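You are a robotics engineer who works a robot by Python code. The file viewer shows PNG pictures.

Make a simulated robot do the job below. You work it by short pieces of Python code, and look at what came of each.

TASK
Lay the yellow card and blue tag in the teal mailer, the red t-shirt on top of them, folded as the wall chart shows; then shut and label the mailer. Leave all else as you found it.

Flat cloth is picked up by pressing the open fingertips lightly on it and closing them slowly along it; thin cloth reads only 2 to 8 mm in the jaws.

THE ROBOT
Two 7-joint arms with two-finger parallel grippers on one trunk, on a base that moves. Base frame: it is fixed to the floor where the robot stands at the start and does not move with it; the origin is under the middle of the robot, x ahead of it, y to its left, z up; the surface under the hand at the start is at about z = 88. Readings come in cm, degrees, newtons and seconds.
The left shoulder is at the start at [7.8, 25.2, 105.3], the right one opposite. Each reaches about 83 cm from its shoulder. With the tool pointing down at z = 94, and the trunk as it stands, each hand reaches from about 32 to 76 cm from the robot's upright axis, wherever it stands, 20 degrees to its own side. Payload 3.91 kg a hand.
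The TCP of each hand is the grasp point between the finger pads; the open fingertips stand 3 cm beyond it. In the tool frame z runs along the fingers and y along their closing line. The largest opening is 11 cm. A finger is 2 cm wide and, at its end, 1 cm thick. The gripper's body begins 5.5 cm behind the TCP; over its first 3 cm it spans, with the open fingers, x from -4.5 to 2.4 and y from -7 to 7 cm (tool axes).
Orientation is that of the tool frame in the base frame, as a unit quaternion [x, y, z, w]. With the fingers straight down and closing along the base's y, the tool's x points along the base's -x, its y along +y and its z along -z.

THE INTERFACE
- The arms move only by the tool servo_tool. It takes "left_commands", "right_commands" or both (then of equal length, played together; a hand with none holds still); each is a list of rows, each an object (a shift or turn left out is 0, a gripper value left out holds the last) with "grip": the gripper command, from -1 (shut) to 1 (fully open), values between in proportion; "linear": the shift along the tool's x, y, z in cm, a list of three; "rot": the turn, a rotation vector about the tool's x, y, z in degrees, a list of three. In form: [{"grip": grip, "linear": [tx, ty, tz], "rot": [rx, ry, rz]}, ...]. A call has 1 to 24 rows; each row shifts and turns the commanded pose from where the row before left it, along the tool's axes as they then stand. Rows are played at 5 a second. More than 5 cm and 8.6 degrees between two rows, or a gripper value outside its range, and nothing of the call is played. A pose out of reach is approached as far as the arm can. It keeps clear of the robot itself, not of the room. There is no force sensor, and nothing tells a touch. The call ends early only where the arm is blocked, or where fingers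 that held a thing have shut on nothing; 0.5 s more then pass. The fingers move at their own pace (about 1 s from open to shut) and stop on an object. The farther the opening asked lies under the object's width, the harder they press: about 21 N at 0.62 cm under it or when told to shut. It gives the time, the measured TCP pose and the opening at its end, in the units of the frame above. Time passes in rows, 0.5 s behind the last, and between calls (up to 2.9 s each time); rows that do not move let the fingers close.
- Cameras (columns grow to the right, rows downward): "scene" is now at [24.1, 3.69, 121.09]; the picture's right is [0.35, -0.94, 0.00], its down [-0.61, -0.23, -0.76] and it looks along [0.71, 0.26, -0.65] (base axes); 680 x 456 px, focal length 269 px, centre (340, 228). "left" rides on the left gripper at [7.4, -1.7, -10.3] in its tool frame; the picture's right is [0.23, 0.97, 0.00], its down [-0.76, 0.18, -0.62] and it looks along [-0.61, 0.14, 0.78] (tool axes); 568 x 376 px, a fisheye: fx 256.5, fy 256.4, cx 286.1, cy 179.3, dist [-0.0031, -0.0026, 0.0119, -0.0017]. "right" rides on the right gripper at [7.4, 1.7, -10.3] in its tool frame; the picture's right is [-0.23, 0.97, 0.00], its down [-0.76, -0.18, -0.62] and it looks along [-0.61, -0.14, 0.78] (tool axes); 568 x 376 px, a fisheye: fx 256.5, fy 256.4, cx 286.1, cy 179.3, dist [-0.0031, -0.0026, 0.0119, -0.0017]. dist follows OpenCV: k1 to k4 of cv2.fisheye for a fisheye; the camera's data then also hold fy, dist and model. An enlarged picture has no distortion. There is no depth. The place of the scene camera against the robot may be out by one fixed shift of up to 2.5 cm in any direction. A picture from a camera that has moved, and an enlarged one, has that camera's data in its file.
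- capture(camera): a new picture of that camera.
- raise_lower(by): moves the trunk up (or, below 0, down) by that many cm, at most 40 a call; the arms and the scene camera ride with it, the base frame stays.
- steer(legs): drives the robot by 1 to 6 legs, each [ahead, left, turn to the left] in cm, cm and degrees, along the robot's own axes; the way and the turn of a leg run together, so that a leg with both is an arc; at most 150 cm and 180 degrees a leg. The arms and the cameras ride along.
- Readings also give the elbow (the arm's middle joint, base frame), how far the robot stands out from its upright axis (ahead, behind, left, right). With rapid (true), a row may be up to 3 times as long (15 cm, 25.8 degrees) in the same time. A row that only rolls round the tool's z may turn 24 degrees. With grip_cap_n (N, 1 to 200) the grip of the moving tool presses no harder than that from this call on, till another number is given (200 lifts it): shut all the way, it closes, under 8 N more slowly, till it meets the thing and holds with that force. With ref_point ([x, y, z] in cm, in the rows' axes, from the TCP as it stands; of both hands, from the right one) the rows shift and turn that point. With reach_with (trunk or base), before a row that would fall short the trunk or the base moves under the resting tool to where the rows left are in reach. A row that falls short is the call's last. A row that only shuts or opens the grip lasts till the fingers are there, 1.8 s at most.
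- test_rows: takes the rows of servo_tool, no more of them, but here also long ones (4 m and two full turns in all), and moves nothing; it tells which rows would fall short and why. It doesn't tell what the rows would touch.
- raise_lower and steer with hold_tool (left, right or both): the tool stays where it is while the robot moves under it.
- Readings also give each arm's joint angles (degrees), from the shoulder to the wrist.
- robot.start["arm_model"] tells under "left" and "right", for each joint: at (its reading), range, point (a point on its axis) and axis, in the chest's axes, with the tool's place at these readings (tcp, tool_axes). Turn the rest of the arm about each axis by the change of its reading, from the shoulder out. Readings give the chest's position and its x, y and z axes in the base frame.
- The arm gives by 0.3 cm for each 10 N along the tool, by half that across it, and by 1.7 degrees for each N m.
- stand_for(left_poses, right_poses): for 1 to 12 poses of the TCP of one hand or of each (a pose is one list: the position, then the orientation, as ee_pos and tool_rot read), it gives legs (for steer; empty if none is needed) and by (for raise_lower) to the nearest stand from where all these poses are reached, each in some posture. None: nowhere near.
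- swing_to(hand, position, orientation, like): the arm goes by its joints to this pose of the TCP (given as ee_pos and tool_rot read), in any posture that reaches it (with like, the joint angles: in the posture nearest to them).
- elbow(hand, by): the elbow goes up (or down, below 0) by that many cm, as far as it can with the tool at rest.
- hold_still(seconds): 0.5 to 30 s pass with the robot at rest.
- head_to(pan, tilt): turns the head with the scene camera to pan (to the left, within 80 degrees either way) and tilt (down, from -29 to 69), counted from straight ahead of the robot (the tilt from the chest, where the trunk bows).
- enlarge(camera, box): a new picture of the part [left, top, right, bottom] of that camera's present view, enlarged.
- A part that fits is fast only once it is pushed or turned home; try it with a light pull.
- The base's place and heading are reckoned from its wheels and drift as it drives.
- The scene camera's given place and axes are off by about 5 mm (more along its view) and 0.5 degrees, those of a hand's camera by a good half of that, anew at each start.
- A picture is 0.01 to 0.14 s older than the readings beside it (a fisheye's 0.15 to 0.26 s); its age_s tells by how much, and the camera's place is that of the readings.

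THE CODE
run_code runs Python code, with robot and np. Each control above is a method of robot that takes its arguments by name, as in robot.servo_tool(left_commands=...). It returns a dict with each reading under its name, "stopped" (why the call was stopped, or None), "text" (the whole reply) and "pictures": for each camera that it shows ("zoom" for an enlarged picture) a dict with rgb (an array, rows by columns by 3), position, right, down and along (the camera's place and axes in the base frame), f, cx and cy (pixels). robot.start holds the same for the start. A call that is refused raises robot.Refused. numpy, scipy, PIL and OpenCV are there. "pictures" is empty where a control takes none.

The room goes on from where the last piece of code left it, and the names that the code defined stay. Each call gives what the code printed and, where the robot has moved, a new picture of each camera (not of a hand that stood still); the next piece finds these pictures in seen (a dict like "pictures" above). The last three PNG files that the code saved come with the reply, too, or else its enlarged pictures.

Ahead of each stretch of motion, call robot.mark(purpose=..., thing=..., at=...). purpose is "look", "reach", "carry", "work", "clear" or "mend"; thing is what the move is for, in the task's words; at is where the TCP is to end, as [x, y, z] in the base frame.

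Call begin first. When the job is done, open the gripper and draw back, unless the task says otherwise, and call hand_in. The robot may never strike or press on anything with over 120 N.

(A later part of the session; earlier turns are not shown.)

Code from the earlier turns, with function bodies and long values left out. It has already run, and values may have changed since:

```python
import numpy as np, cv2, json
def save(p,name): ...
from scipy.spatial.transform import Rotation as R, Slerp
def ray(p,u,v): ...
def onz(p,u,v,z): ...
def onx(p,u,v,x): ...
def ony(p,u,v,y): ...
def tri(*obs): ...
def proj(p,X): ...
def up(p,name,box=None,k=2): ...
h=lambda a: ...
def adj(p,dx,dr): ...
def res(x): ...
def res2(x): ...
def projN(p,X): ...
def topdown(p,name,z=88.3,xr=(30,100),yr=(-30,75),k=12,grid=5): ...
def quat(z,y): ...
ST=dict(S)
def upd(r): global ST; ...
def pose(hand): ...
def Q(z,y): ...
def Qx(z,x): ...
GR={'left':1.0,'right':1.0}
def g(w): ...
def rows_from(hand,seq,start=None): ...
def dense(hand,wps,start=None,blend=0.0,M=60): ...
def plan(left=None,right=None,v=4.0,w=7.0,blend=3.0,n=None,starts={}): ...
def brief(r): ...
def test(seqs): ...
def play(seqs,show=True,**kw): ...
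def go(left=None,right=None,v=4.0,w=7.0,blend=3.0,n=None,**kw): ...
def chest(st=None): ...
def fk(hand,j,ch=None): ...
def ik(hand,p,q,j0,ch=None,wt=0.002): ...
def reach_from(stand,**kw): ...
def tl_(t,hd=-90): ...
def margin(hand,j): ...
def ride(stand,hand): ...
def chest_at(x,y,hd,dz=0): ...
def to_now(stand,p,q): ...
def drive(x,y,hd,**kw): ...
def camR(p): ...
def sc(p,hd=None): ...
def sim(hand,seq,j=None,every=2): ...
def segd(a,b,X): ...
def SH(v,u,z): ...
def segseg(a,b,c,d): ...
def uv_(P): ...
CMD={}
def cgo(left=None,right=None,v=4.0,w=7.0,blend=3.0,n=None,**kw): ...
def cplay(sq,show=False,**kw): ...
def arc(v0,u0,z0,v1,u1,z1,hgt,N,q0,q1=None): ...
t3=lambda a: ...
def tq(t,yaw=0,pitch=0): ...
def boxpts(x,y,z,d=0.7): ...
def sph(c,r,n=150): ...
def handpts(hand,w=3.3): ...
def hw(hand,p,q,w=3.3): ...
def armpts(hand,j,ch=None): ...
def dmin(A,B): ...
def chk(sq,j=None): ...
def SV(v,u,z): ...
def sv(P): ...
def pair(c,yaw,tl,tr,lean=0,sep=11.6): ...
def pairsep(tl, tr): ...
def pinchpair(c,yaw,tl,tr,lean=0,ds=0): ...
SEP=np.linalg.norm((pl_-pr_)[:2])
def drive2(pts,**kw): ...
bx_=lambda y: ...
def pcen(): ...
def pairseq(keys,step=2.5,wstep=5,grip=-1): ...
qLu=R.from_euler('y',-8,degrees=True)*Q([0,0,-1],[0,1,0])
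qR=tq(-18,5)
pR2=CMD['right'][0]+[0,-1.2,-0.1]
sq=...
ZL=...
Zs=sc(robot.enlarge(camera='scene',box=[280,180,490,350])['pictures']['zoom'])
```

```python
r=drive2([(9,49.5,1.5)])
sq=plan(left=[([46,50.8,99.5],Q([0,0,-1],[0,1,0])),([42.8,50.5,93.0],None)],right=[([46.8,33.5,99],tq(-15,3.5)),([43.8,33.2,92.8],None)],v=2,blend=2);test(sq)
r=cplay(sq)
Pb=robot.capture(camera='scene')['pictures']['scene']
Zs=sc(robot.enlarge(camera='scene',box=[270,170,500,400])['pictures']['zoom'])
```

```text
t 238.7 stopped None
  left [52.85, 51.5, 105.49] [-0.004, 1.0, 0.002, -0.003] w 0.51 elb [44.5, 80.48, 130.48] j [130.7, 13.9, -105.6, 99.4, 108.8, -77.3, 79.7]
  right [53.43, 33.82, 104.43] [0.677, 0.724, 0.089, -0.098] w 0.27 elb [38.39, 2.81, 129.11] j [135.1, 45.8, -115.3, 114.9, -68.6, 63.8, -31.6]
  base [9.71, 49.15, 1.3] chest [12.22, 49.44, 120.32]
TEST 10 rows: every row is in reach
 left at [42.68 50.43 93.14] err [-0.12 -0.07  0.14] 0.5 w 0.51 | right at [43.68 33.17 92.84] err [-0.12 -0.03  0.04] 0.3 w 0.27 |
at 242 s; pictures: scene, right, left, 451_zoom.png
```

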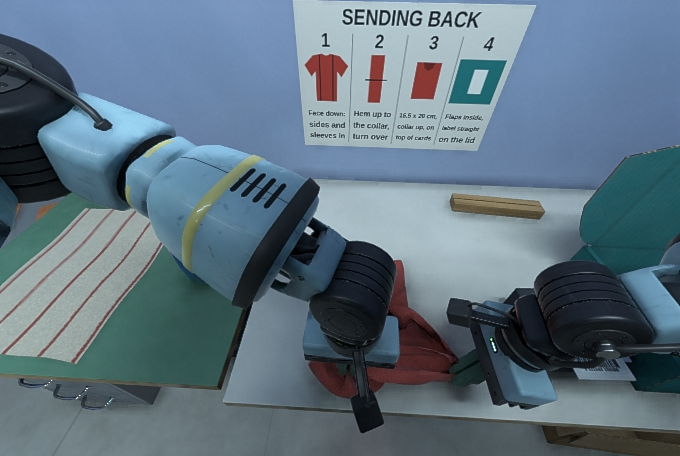

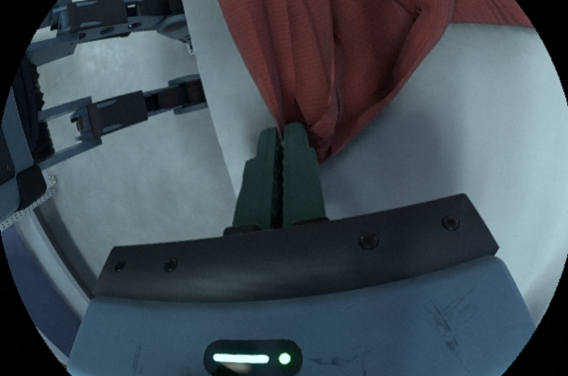

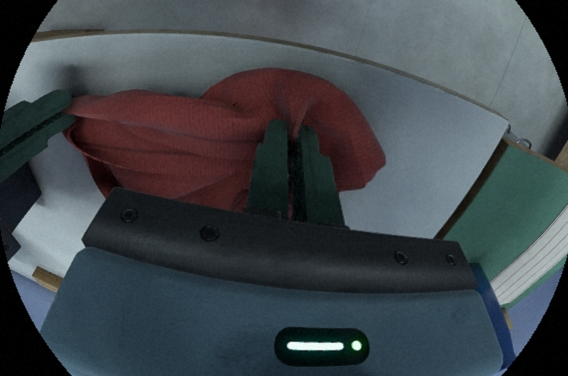

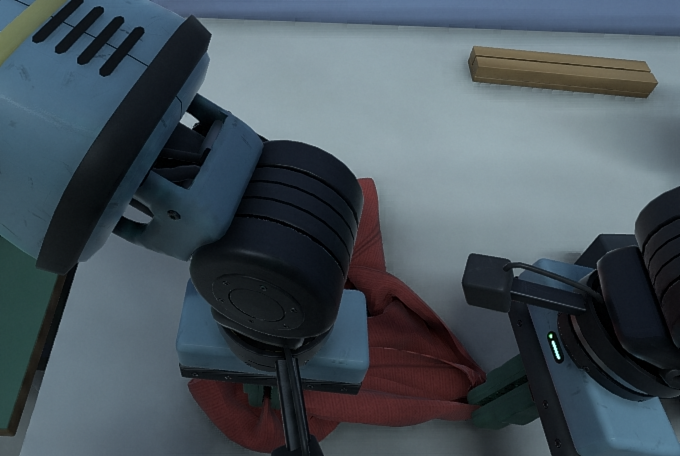

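```python
robot.mark(purpose='mend',thing='red t-shirt, let go of the hem',at=[44,62,101])
r=cgo(left=[(None,None,g(3.3))],right=[(None,None,g(3.3))],n=2)
r=cgo(left=[([42,51,98],None),([45,64,102],None)],right=[([42.5,33,97.5],None),([44,27,103],tq(-10,3.5))],v=3.5,blend=2)
Pb=robot.capture(camera='scene')['pictures']['scene'];Lb=robot.capture(camera='left')['pictures']['left'];Rb=robot.capture(camera='right')['pictures']['right']
Zs=sc(robot.enlarge(camera='scene',box=[250,210,480,420])['pictures']['zoom']);save(Zs,'a.png')
topdown(Zs,'b.png',z=89,xr=(35,85),yr=(22,70),k=20)
```

```text
left at [42.71 50.45 93.03] err [-0.09 -0.05  0.03] 0.4 w 3.28 | right at [43.68 33.17 92.85] err [-0.12 -0.03  0.05] 0.3 w 3.26 |
 left at [ 44.93  64.04 102.01] err [-0.07  0.04  0.01] 0.3 w 3.3 | right at [ 43.88  27.01 102.99] err [-0.12  0.01 -0.01] 0.3 w 3.28 |
at 245 s; pictures: scene, right, left, a.png, b.png
```

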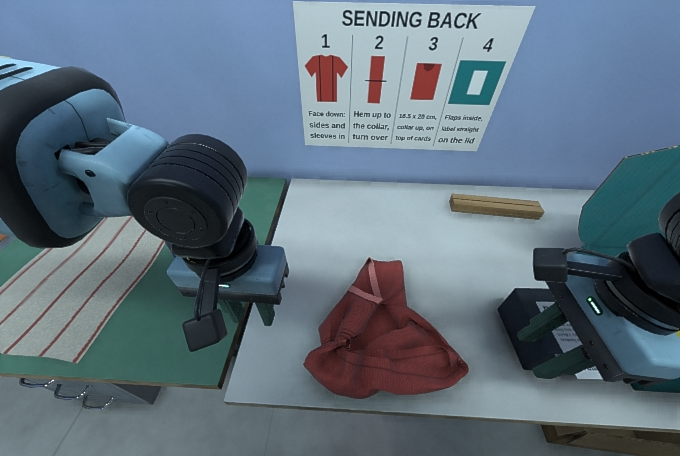

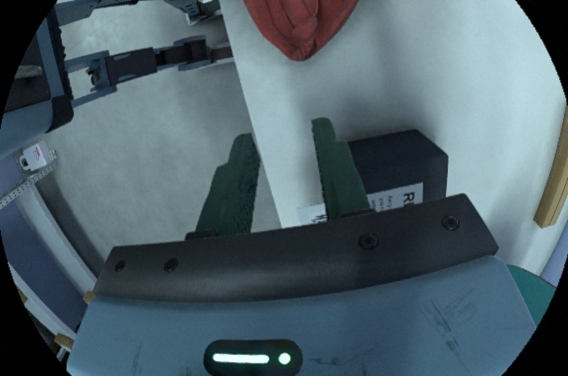

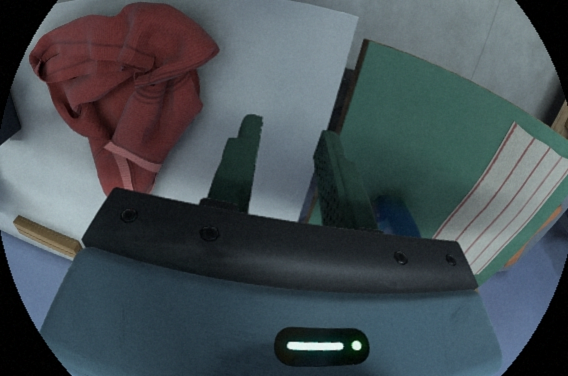

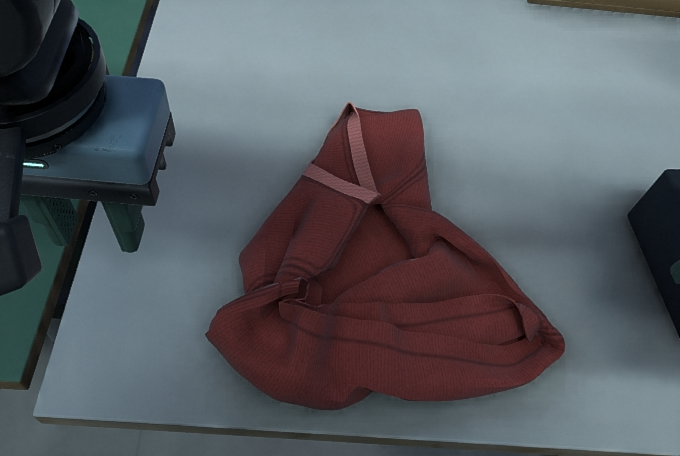

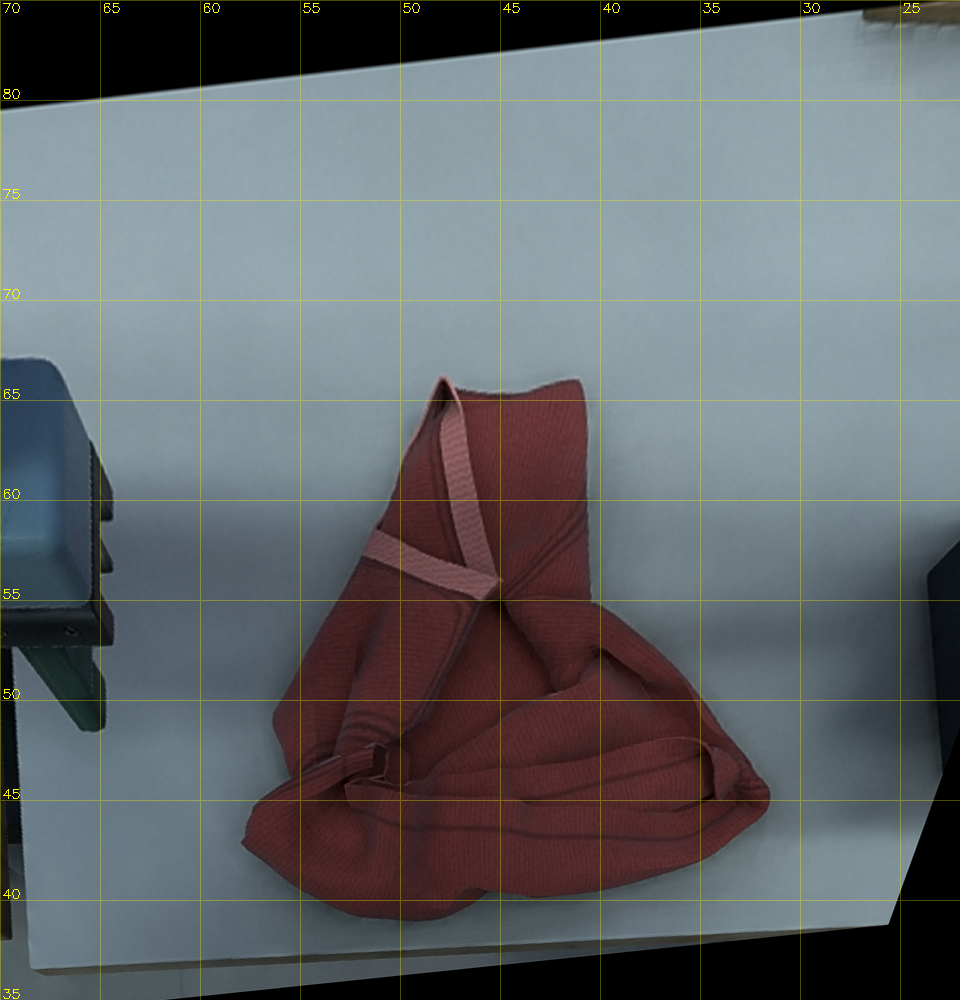

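```python
ZL=robot.enlarge(camera='left',box=[70,20,230,200])['pictures']['zoom']
Zs2=sc(robot.enlarge(camera='scene',box=[315,250,425,365])['pictures']['zoom'])
```

```text
at 245 s; pictures: 460_zoom.png, 461_zoom.png
```

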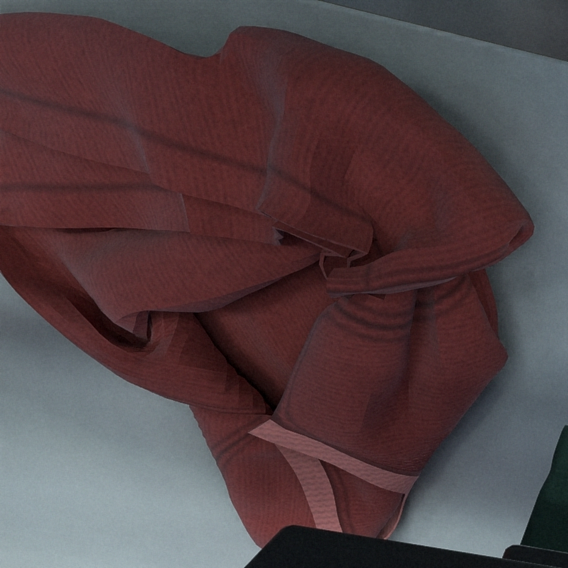

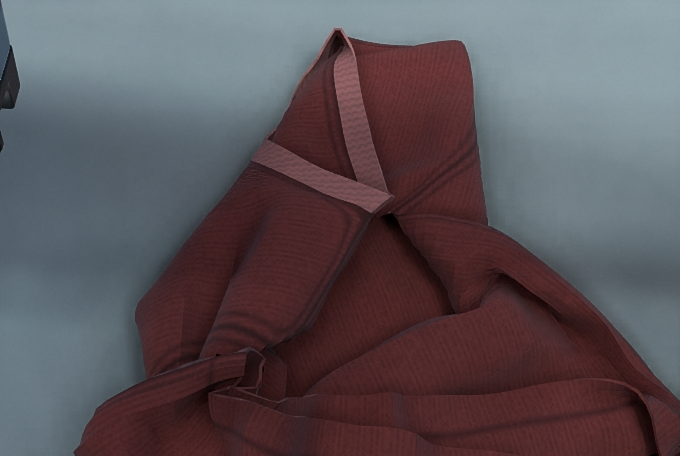

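```python
print('seam end',tri((ZL,328,305),(Zs2,290,338)),'collar tip',tri((ZL,248,432),(Zs2,393,195)),'collar fold',tri((ZL,404,494),(Zs2,252,158)),'side',tri((ZL,507,355),(Zs2,135,318)))
print('armhole mid',tri((ZL,410,322),(Zs2,217,327)))
print('R shoulder',onz(Zs2,465,42,88.8),onz(Zs2,355,42,88.8),onz(Zs2,480,150,88.8))
```

```text
seam end (array([47.17, 49.56, 91.31]), [0.26, 0.26]) collar tip (array([53.77, 45.29, 92.2 ]), [0.28, 0.28]) collar fold (array([55.66, 51.86, 91.93]), [0.16, 0.16]) side (array([48.43, 56.31, 89.29]), [0.08, 0.08])
armhole mid (array([47.37, 52.63, 90.98]), [0.34, 0.34])
R shoulder [66.1  40.81 88.8 ] [65.43 46.83 88.8 ] [59.2  40.47 88.8 ]
at 245 s; pictures: none, as the robot has not moved
```

```python
robot.mark(purpose='mend',thing='red t-shirt, shoulders to spread it again',at=[63.8,42.6,91.6])
gL=np.array([50.2,49.7,0]);qL=tq(0,56);gR=np.array([63.7,42.7,0]);qR=tq(-14,-5)
sq=plan(left=[(gL+[-1,3,101],qL,g(5)),(gL+[0,0,97.5],qL,g(5))],right=[(gR+[-3,-4,101],qR,g(3.8)),(gR+[0,0,96],qR,g(3.8))],v=3.5,starts=CMD)
chk(sq);test(sq)
if dmin(hw('left',*sq['left'][-1][:2],5),hw('right',*sq['right'][-1][:2],4))>1:
    r=cplay(sq)
    Lb=robot.capture(camera='left')['pictures']['left'];Rb=robot.capture(camera='right')['pictures']['right']
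    ZL2=robot.enlarge(camera='left',box=[170,0,410,240])['pictures']['zoom'];save(ZL2,'a.png')
    topdown(Rb,'b.png',z=88.9,xr=(52,72),yr=(33,53),k=40)
```

```text
clear [19.8, 15.6, 12.1, 9.7, 9.2, 7.0, 5.8, 4.8, 4.3]
{'left': array([ 123.,   11., -109.,  103.,   99.,  -71.,   53.]), 'right': array([ 119.,   24., -112.,   86.,  -74.,   60.,  -27.])}
TEST 9 rows: every row is in reach
 left at [50.04 49.68 97.52] err [-0.16 -0.02  0.02] 0.2 w 4.9 | right at [63.54 42.73 96.04] err [-0.16  0.03  0.04] 0.2 w 3.88 |
at 247 s; pictures: scene, right, left, a.png, b.png
```

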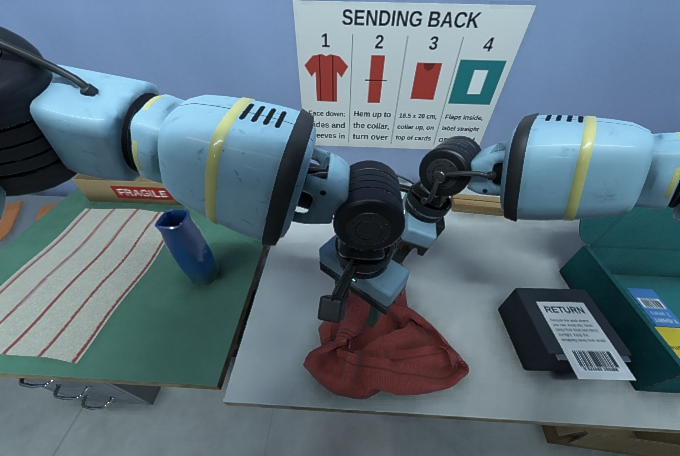

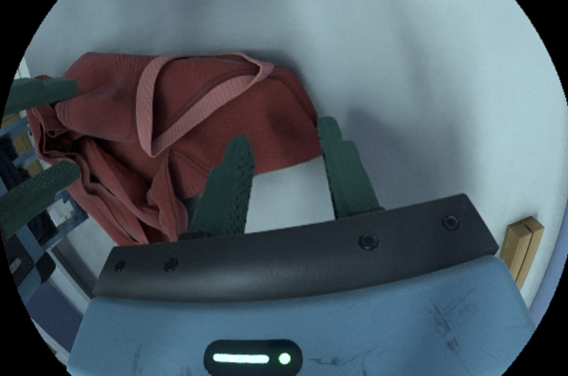

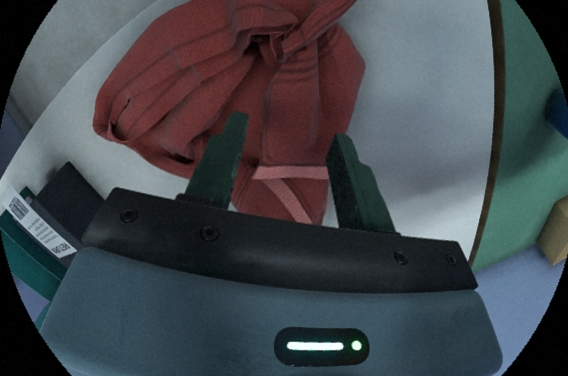

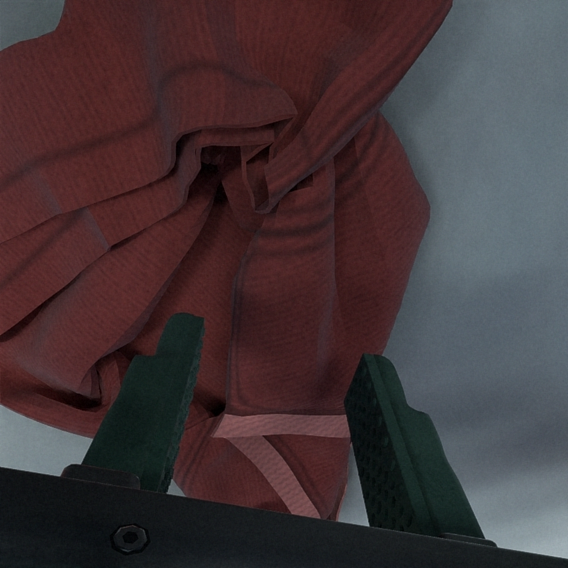

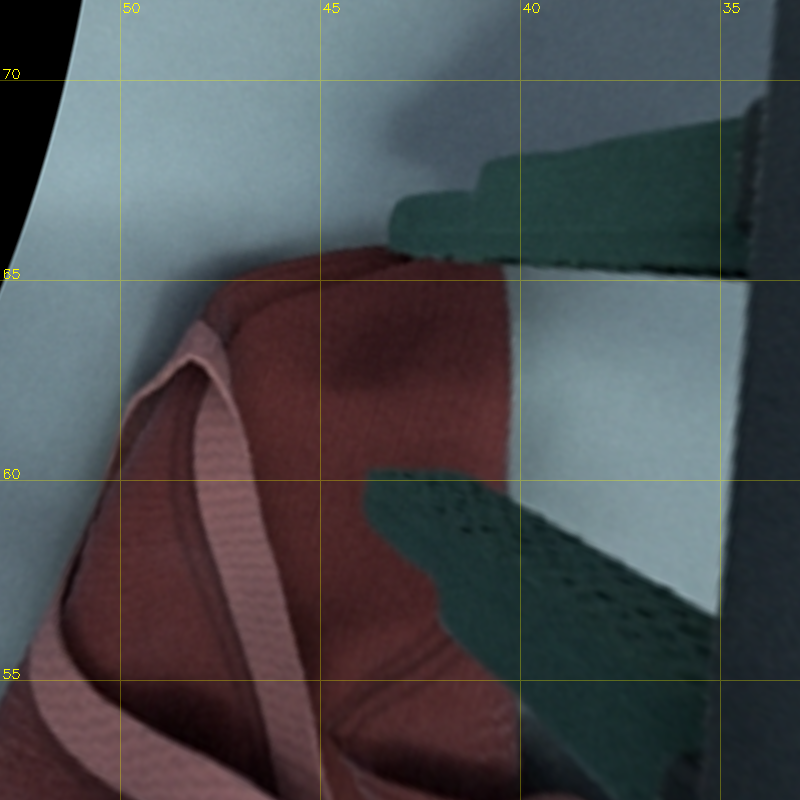

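```python
import inspect
print(CMD)
ps=robot.capture(camera='scene')['pictures']['scene']
pl=robot.capture(camera='left')['pictures']['left']
pr=robot.capture(camera='right')['pictures']['right']
from PIL import Image
Image.fromarray(ps['rgb']).resize((1360,912),Image.LANCZOS).save('s.png')
Image.fromarray(pl['rgb']).resize((1136,752),Image.LANCZOS).save('l.png')
Image.fromarray(pr['rgb']).resize((1136,752),Image.LANCZOS).save('r.png')
```

```text
{'left': (array([50.2, 49.7, 97.5]), Rotation.from_matrix(array([[-0.83,  0.56,  0.  ],
                            [ 0.56,  0.83,  0.  ],
                            [ 0.  ,  0.  , -1.  ]]))), 'right': (array([63.7, 42.7, 96. ]), Rotation.from_matrix(array([[ 0.08,  1.  ,  0.02],
                            [ 0.97, -0.09,  0.24],
                            [ 0.24, -0.  , -0.97]])))}
at 247 s; pictures: s.png, l.png, r.png
```

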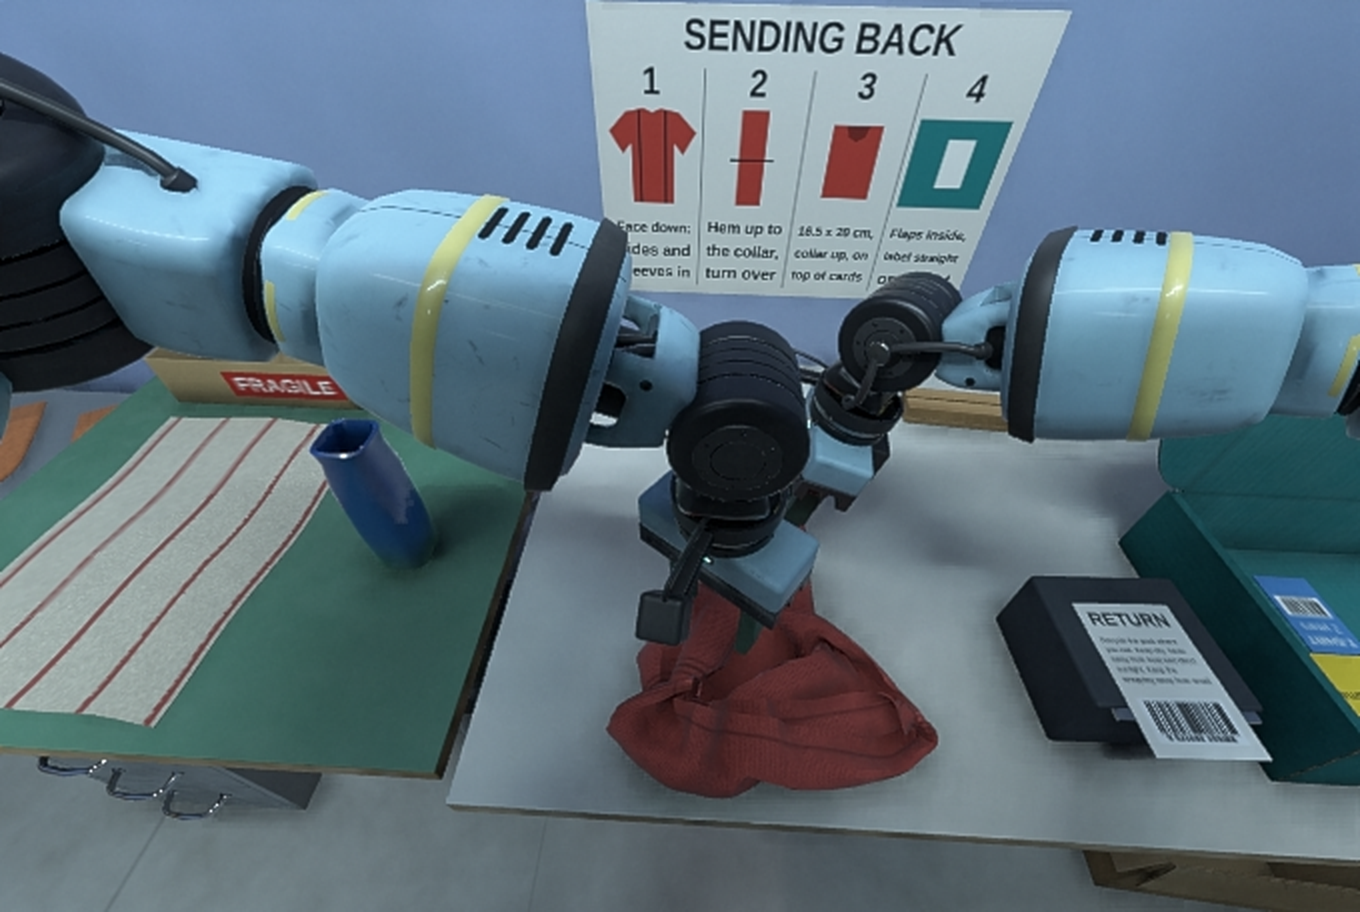

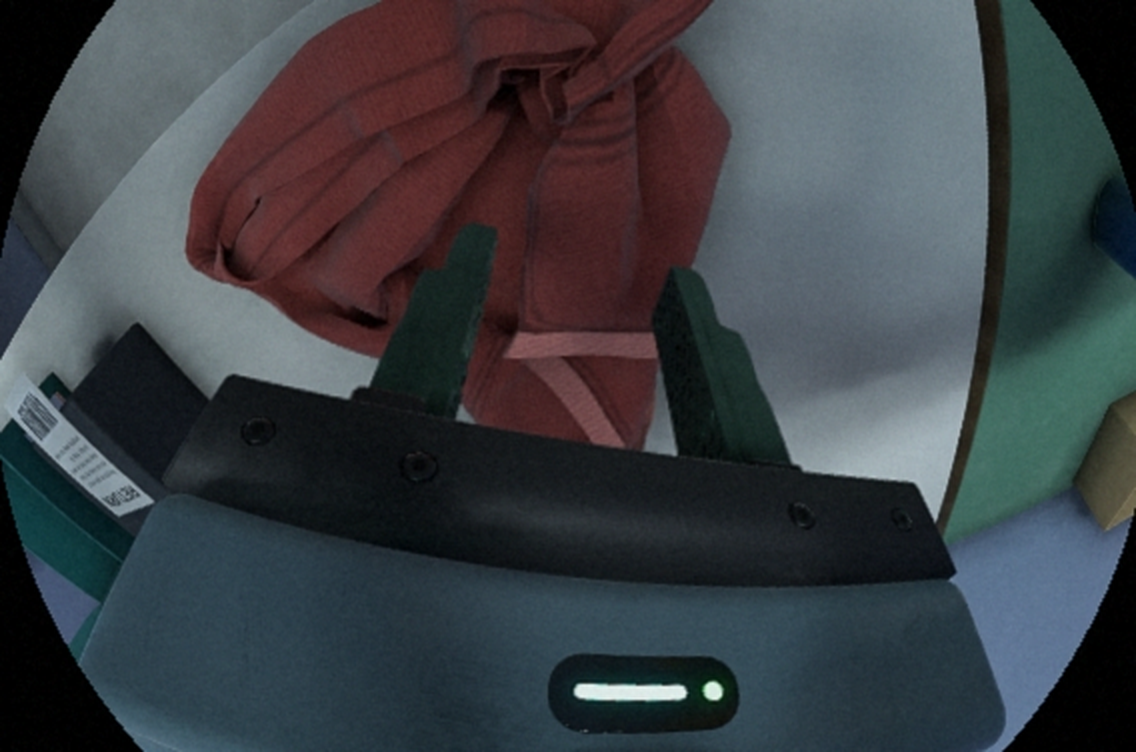

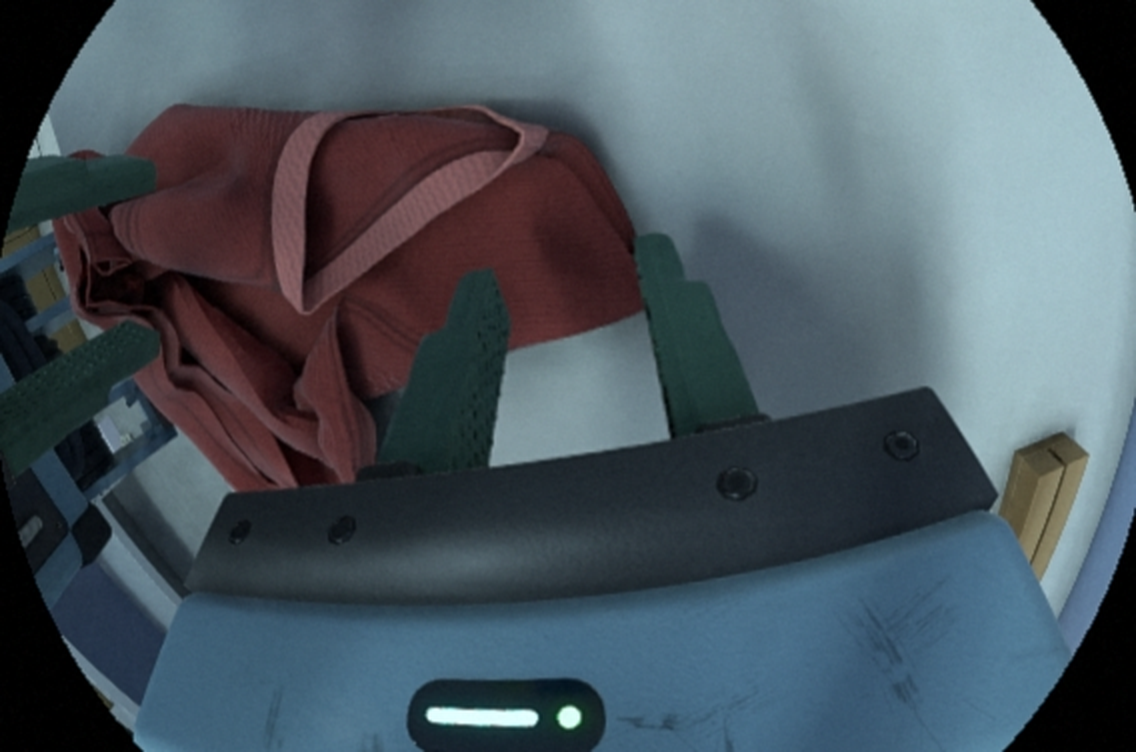

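```python
print({k:v for k,v in ST.items() if k not in('text','pictures')})
print(GR)
def tips(p,q,w):
    o=[]
    for s in(1,-1):
        o.append(np.array([np.array(p)+q.apply([x,s*(w/2+t),3]) for x,t in((-1,0),(1,0),(1,1),(-1,1))]))
    return o
def ov(pic,polys,name,k=2):
    im=np.ascontiguousarray(np.array(Image.fromarray(pic['rgb']).resize((pic['rgb'].shape[1]*k,pic['rgb'].shape[0]*k),Image.LANCZOS)))
    for P in polys:
        u,v=projN(pic,np.array(P));pts=np.stack([(u+0.5)*k,(v+0.5)*k],-1).round().astype(np.int32)
        cv2.polylines(im,[pts],True,(255,255,0),1)
    Image.fromarray(im).save(name)
PL=tips([50.2,49.7,91.9],qL,4.9)+tips([63.7,42.7,91.65],qR,3.9)
ov(pl,PL,'l.png');ov(pr,PL,'r.png')
```

```text
{'stopped': None, 'time_s': 247.4, 'left_ee_pos': [50.04, 49.68, 97.52], 'left_tool_rot': [0.294, 0.956, 0.0, 0.001], 'left_grip_width': 4.9, 'left_joint angles': [123.5, 10.5, -109.7, 103.5, 99.2, -70.5, 53.6], 'left_elbow': [45.91, 78.69, 126.31], 'right_ee_pos': [63.54, 42.73, 96.04], 'right_tool_rot': [0.732, 0.67, 0.089, -0.081], 'right_grip_width': 3.88, 'right_joint angles': [119.6, 23.7, -113.1, 86.3, -73.0, 59.2, -27.1], 'right_elbow': [46.2, 14.19, 123.7], 'trunk travel left (down, up)': [-45.3, 6.1], 'robot x, y, heading': [9.68, 49.15, 1.3], 'stands out': [60.0, 28.0, 35.0, 44.0], 'chest position': [12.11, 49.43, 120.28], 'chest axes': [[0.9389, 0.021, -0.3437], [-0.0224, 0.9997, 0.0001], [0.3436, 0.0076, 0.9391]], 'head pan, tilt': [4.9, 44.9], 'arm_model': {'left': {'at': [14.18, 127.0, 39.38, 108.96, 128.24, -92.12, 38.17], 'range': [[-66.0, 170.0], [-23.0, 147.0], [-147.0, 147.0], [2.0, 144.0], [-164.0, 164.0], [-115.0, 115.0], [-172.0, 172.0]], 'point': [[2.0, 18.2, 0.0], [2.0, 25.2, 0.0], [0.53, 33.17, 5.83], [-1.03, 50.63, 21.46], [5.45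, 46.43, 28.24], [18.8, 33.46, 37.73], [21.76, 33.45, 33.09]], 'axis': [[0.0, -1.0, 0.0], [0.9695, 0.0, 0.245], [0.1474, -0.7987, -0.5834], [0.7663, 0.4652, -0.4431], [-0.6393, 0.6206, -0.4541], [-0.5244, -0.7837, -0.3329], [-0.5384, 0.0024, 0.8427]], 'slides': [False, False, False, False, False, False, False], 'tcp': [29.03, 33.42, 21.72], 'tool_axes': [[-0.8427, 0.004, -0.5384], [0.0046, 1.0, 0.0001], [0.5384, -0.0024, -0.8427]]}, 'right': {'at': [142.89, 26.68, -67.5, 101.48, -64.04, 115.16, -95.78], 'range': [[-66.0, 170.0], [-23.0, 147.0], [-147.0, 147.0], [2.0, 144.0], [-164.0, 164.0], [-115.0, 115.0], [-172.0, 172.0]], 'point': [[2.0, -18.2, 0.0], [2.0, -25.2, 0.0], [7.38, -29.68, 7.11], [19.78, -37.67, 25.4], [19.74, -29.66, 31.85], [16.38, -10.9, 40.38], [19.39, -10.87, 35.78]], 'axis': [[0.0, -1.0, 0.0], [0.7975, 0.0, -0.6033], [0.5391, -0.4491, 0.7126], [-0.8405, -0.342, 0.4204], [-0.1611, 0.8983, 0.4087], [-0.833, 0.0982, -0.5444], [0.5475, 0.0055, -0.8368]], 'slides': [False, False, False, False, False, False, False], 'tcp': [26.78, -10.79, 24.48], 'tool_axes': [[-0.8368, -0.0024, -0.5476], [-0.0051, 1.0, 0.0033], [0.5475, 0.0055, -0.8368]]}}, "left joints allow a turn about the tool's z of": [220.0, -120.0], "right joints allow a turn about the tool's z of": [220.0, -140.0], 'right hand out of reach, approached as far as the arm can': "row 7 (row 7: the arm would meet the robot's body; short by 2.5 cm and 0.0 degrees)"}
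{'left': -0.09090909090909094, 'right': -0.3090909090909091}
at 247 s; pictures: l.png, r.png
```

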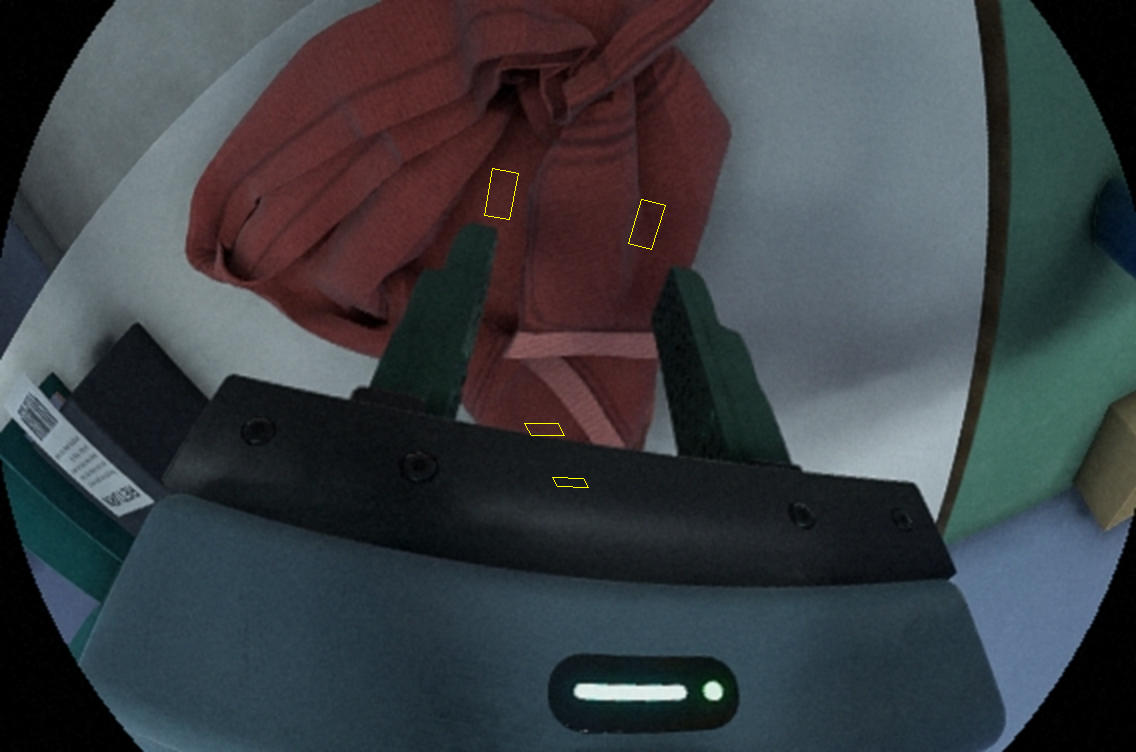

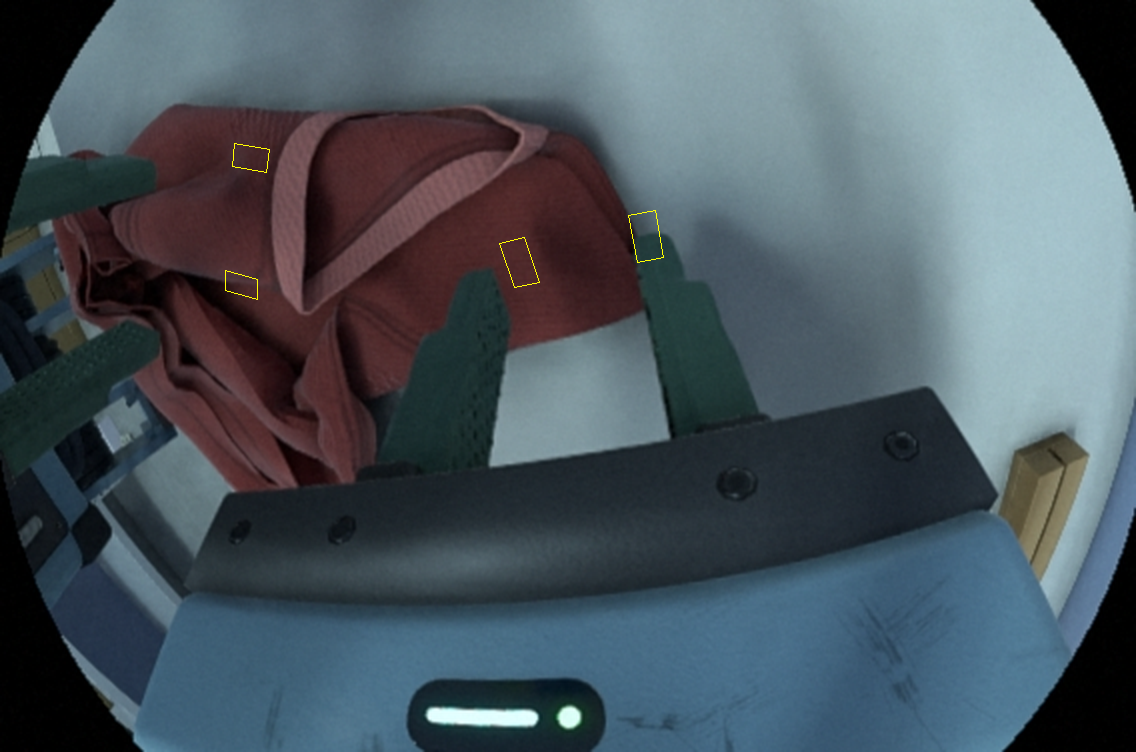

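```python
robot.mark(purpose='mend',thing='red t-shirt shoulders',at=[50.2,49.7,92.0])
r=cgo(left=[([50.2,49.7,92.0],qL,None)],right=[([63.7,42.7,91.7],qR,None)],v=1.6)
```

```text
left at [50.11 49.72 91.97] err [-0.09  0.02 -0.03] 0.4 w 4.9 | right at [63.61 42.72 91.82] err [-0.09  0.02  0.12] 0.1 w 3.67 |
at 249 s; pictures: scene, right, left
```

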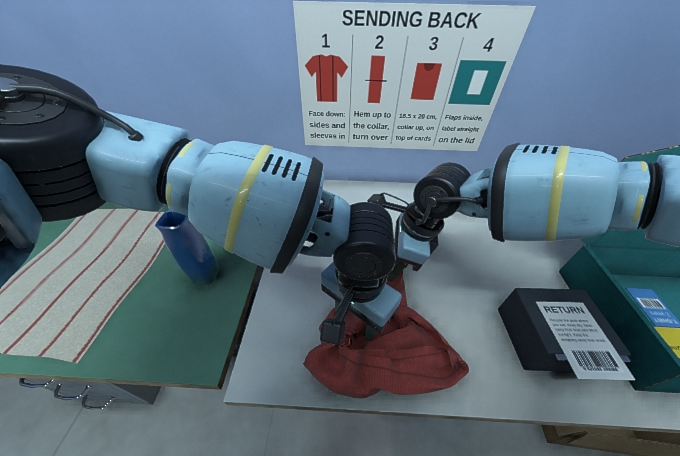

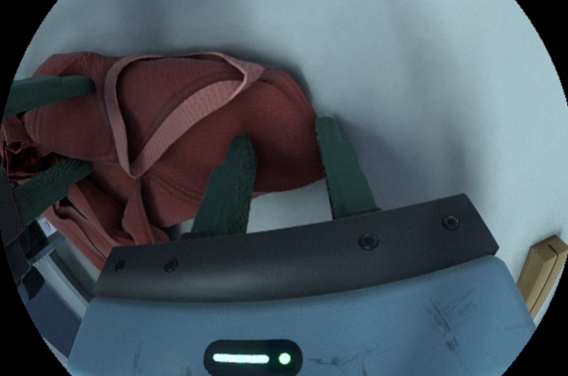

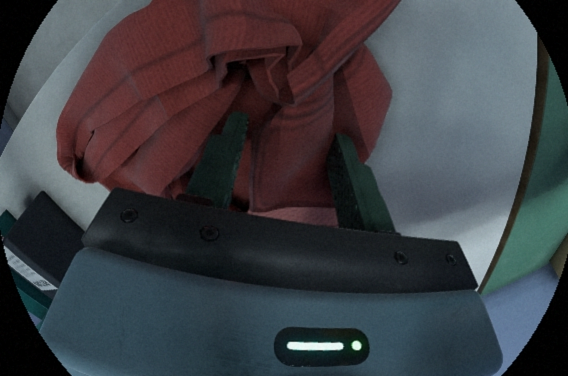

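```python
def closeseq(hand,w0,N,keep=0,dz=0):
    """keep=-1: the -y finger stays put; +1: the +y finger; 0: symmetric"""
    p,q=CMD[hand];ws=list(np.linspace(w0,1.3,N+1)[1:])+[0.4,0.4];out=[]
    for i,w in enumerate(ws):
        out.append((p+q.apply([0,keep*(w0-w)/2,0])+np.array([0,0,dz*min(1,(i+1)/N)]),q,g(w) if i<N else -1))
    return out
sq={'left':closeseq('left',4.9,7,0),'right':closeseq('right',3.7,7,-1)}
r=cplay(sq)
```

```text
left at [50.04 49.72 92.02] err [-0.16  0.02  0.02] 0.4 w 0.31 | right at [62.02 42.84 91.84] err [-0.04 -0.    0.14] 0.2 w 0.63 |
at 251 s; pictures: scene, right, left
```

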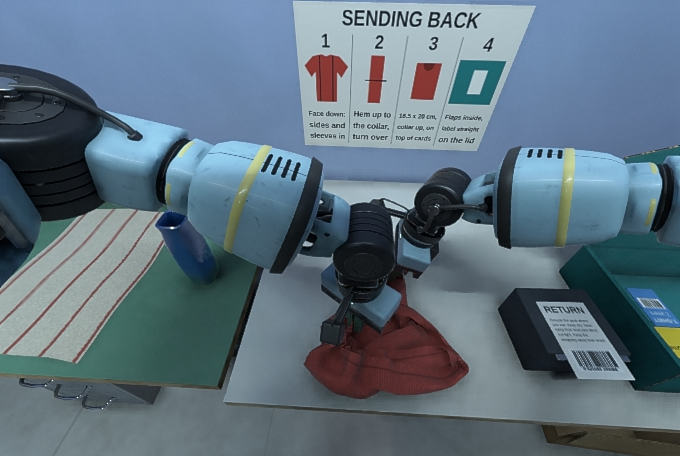

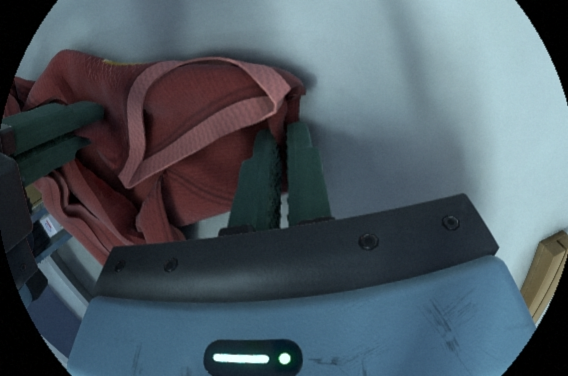

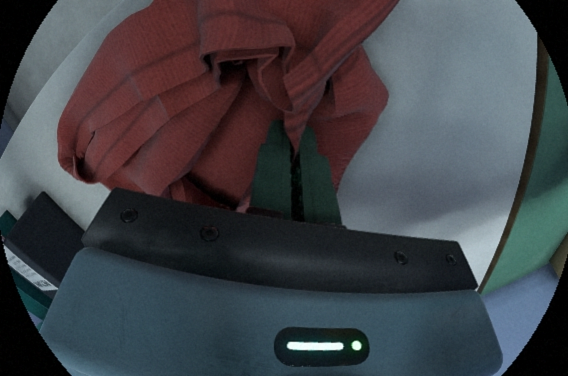

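```python
print(CMD['left'][0],CMD['right'][0],SEP)
def pp(c,sep,tl=12,tr=-12,lean=0,yaw=0):
    Rz=R.from_euler('z',yaw,degrees=True);o=[]
    for sg,t in((1,tl),(-1,tr)):
        q=tq(t,yaw,lean);o.append((np.array(c,float)+Rz.apply([0,sg*sep/2,0])-q.apply([0,0,2.6]),q,-1))
    return o
a=pp([54,46,104],16)
L=[([50.5,50.5,97],tq(3,45),-1),a[0]];Rr=[([61,42,96.5],tq(-14,-4),-1),a[1]]
sq=plan(L,Rr,v=2.5,w=6,starts=dict(CMD));test(sq);chk(sq)
b=pp([54,46,130],16,lean=25)
sq2=plan(L+[b[0]],Rr+[b[1]],v=2.5,w=6,starts=dict(CMD));test(sq2);chk(sq2)
```

```text
[50.2 49.7 92. ] [62.06 42.84 91.7 ] 10.517522460335574
TEST 11 rows: every row is in reach
clear [2.8, 3.2, 3.5, 4.0, 4.3, 4.2, 4.5, 4.9, 5.6, 6.4, 6.9]
{'left': array([125.,  26., -99., 104., 106., -73., -15.]), 'right': array([ 134.,   39., -110.,  112.,  -70.,   68.,  -22.])}
TEST 21 rows: every row is in reach
clear [2.9, 3.2, 3.6, 4.1, 4.3, 4.3, 4.6, 5.1, 5.8, 6.5, 6.9, 6.9, 6.9, 6.9, 6.9, 6.9, 6.9, 6.9, 6.9, 6.9, 6.9]
{'left': array([150.,  26., -86.,  99., 109., -86., -16.]), 'right': array([159.,  39., -97., 106., -65.,  82., -22.])}
at 251 s; pictures: scene
```

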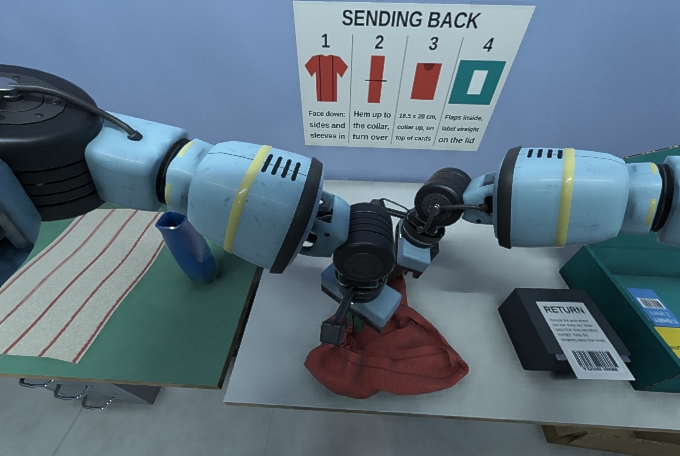

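```python
robot.mark(purpose='mend',thing='red t-shirt, lift by the shoulders to spread it again',at=list(a[0][0].round(1)))
r=cplay(sq)
def look3(k=2):
    o={}
    for c in('scene','left','right'):
        o[c]=robot.capture(camera=c)['pictures'][c];up(o[c],c[0]+'.png',k=k)
    return o
P=look3()
```

```text
left at [ 53.93  54.48 106.51] err [-0.07 -0.06 -0.03] 0.3 w 0.31 | right at [ 53.92  37.39 106.52] err [-0.08 -0.07 -0.02] 0.2 w 0.63 |
at 255 s; pictures: scene, right, left, s.png, l.png, r.png
```

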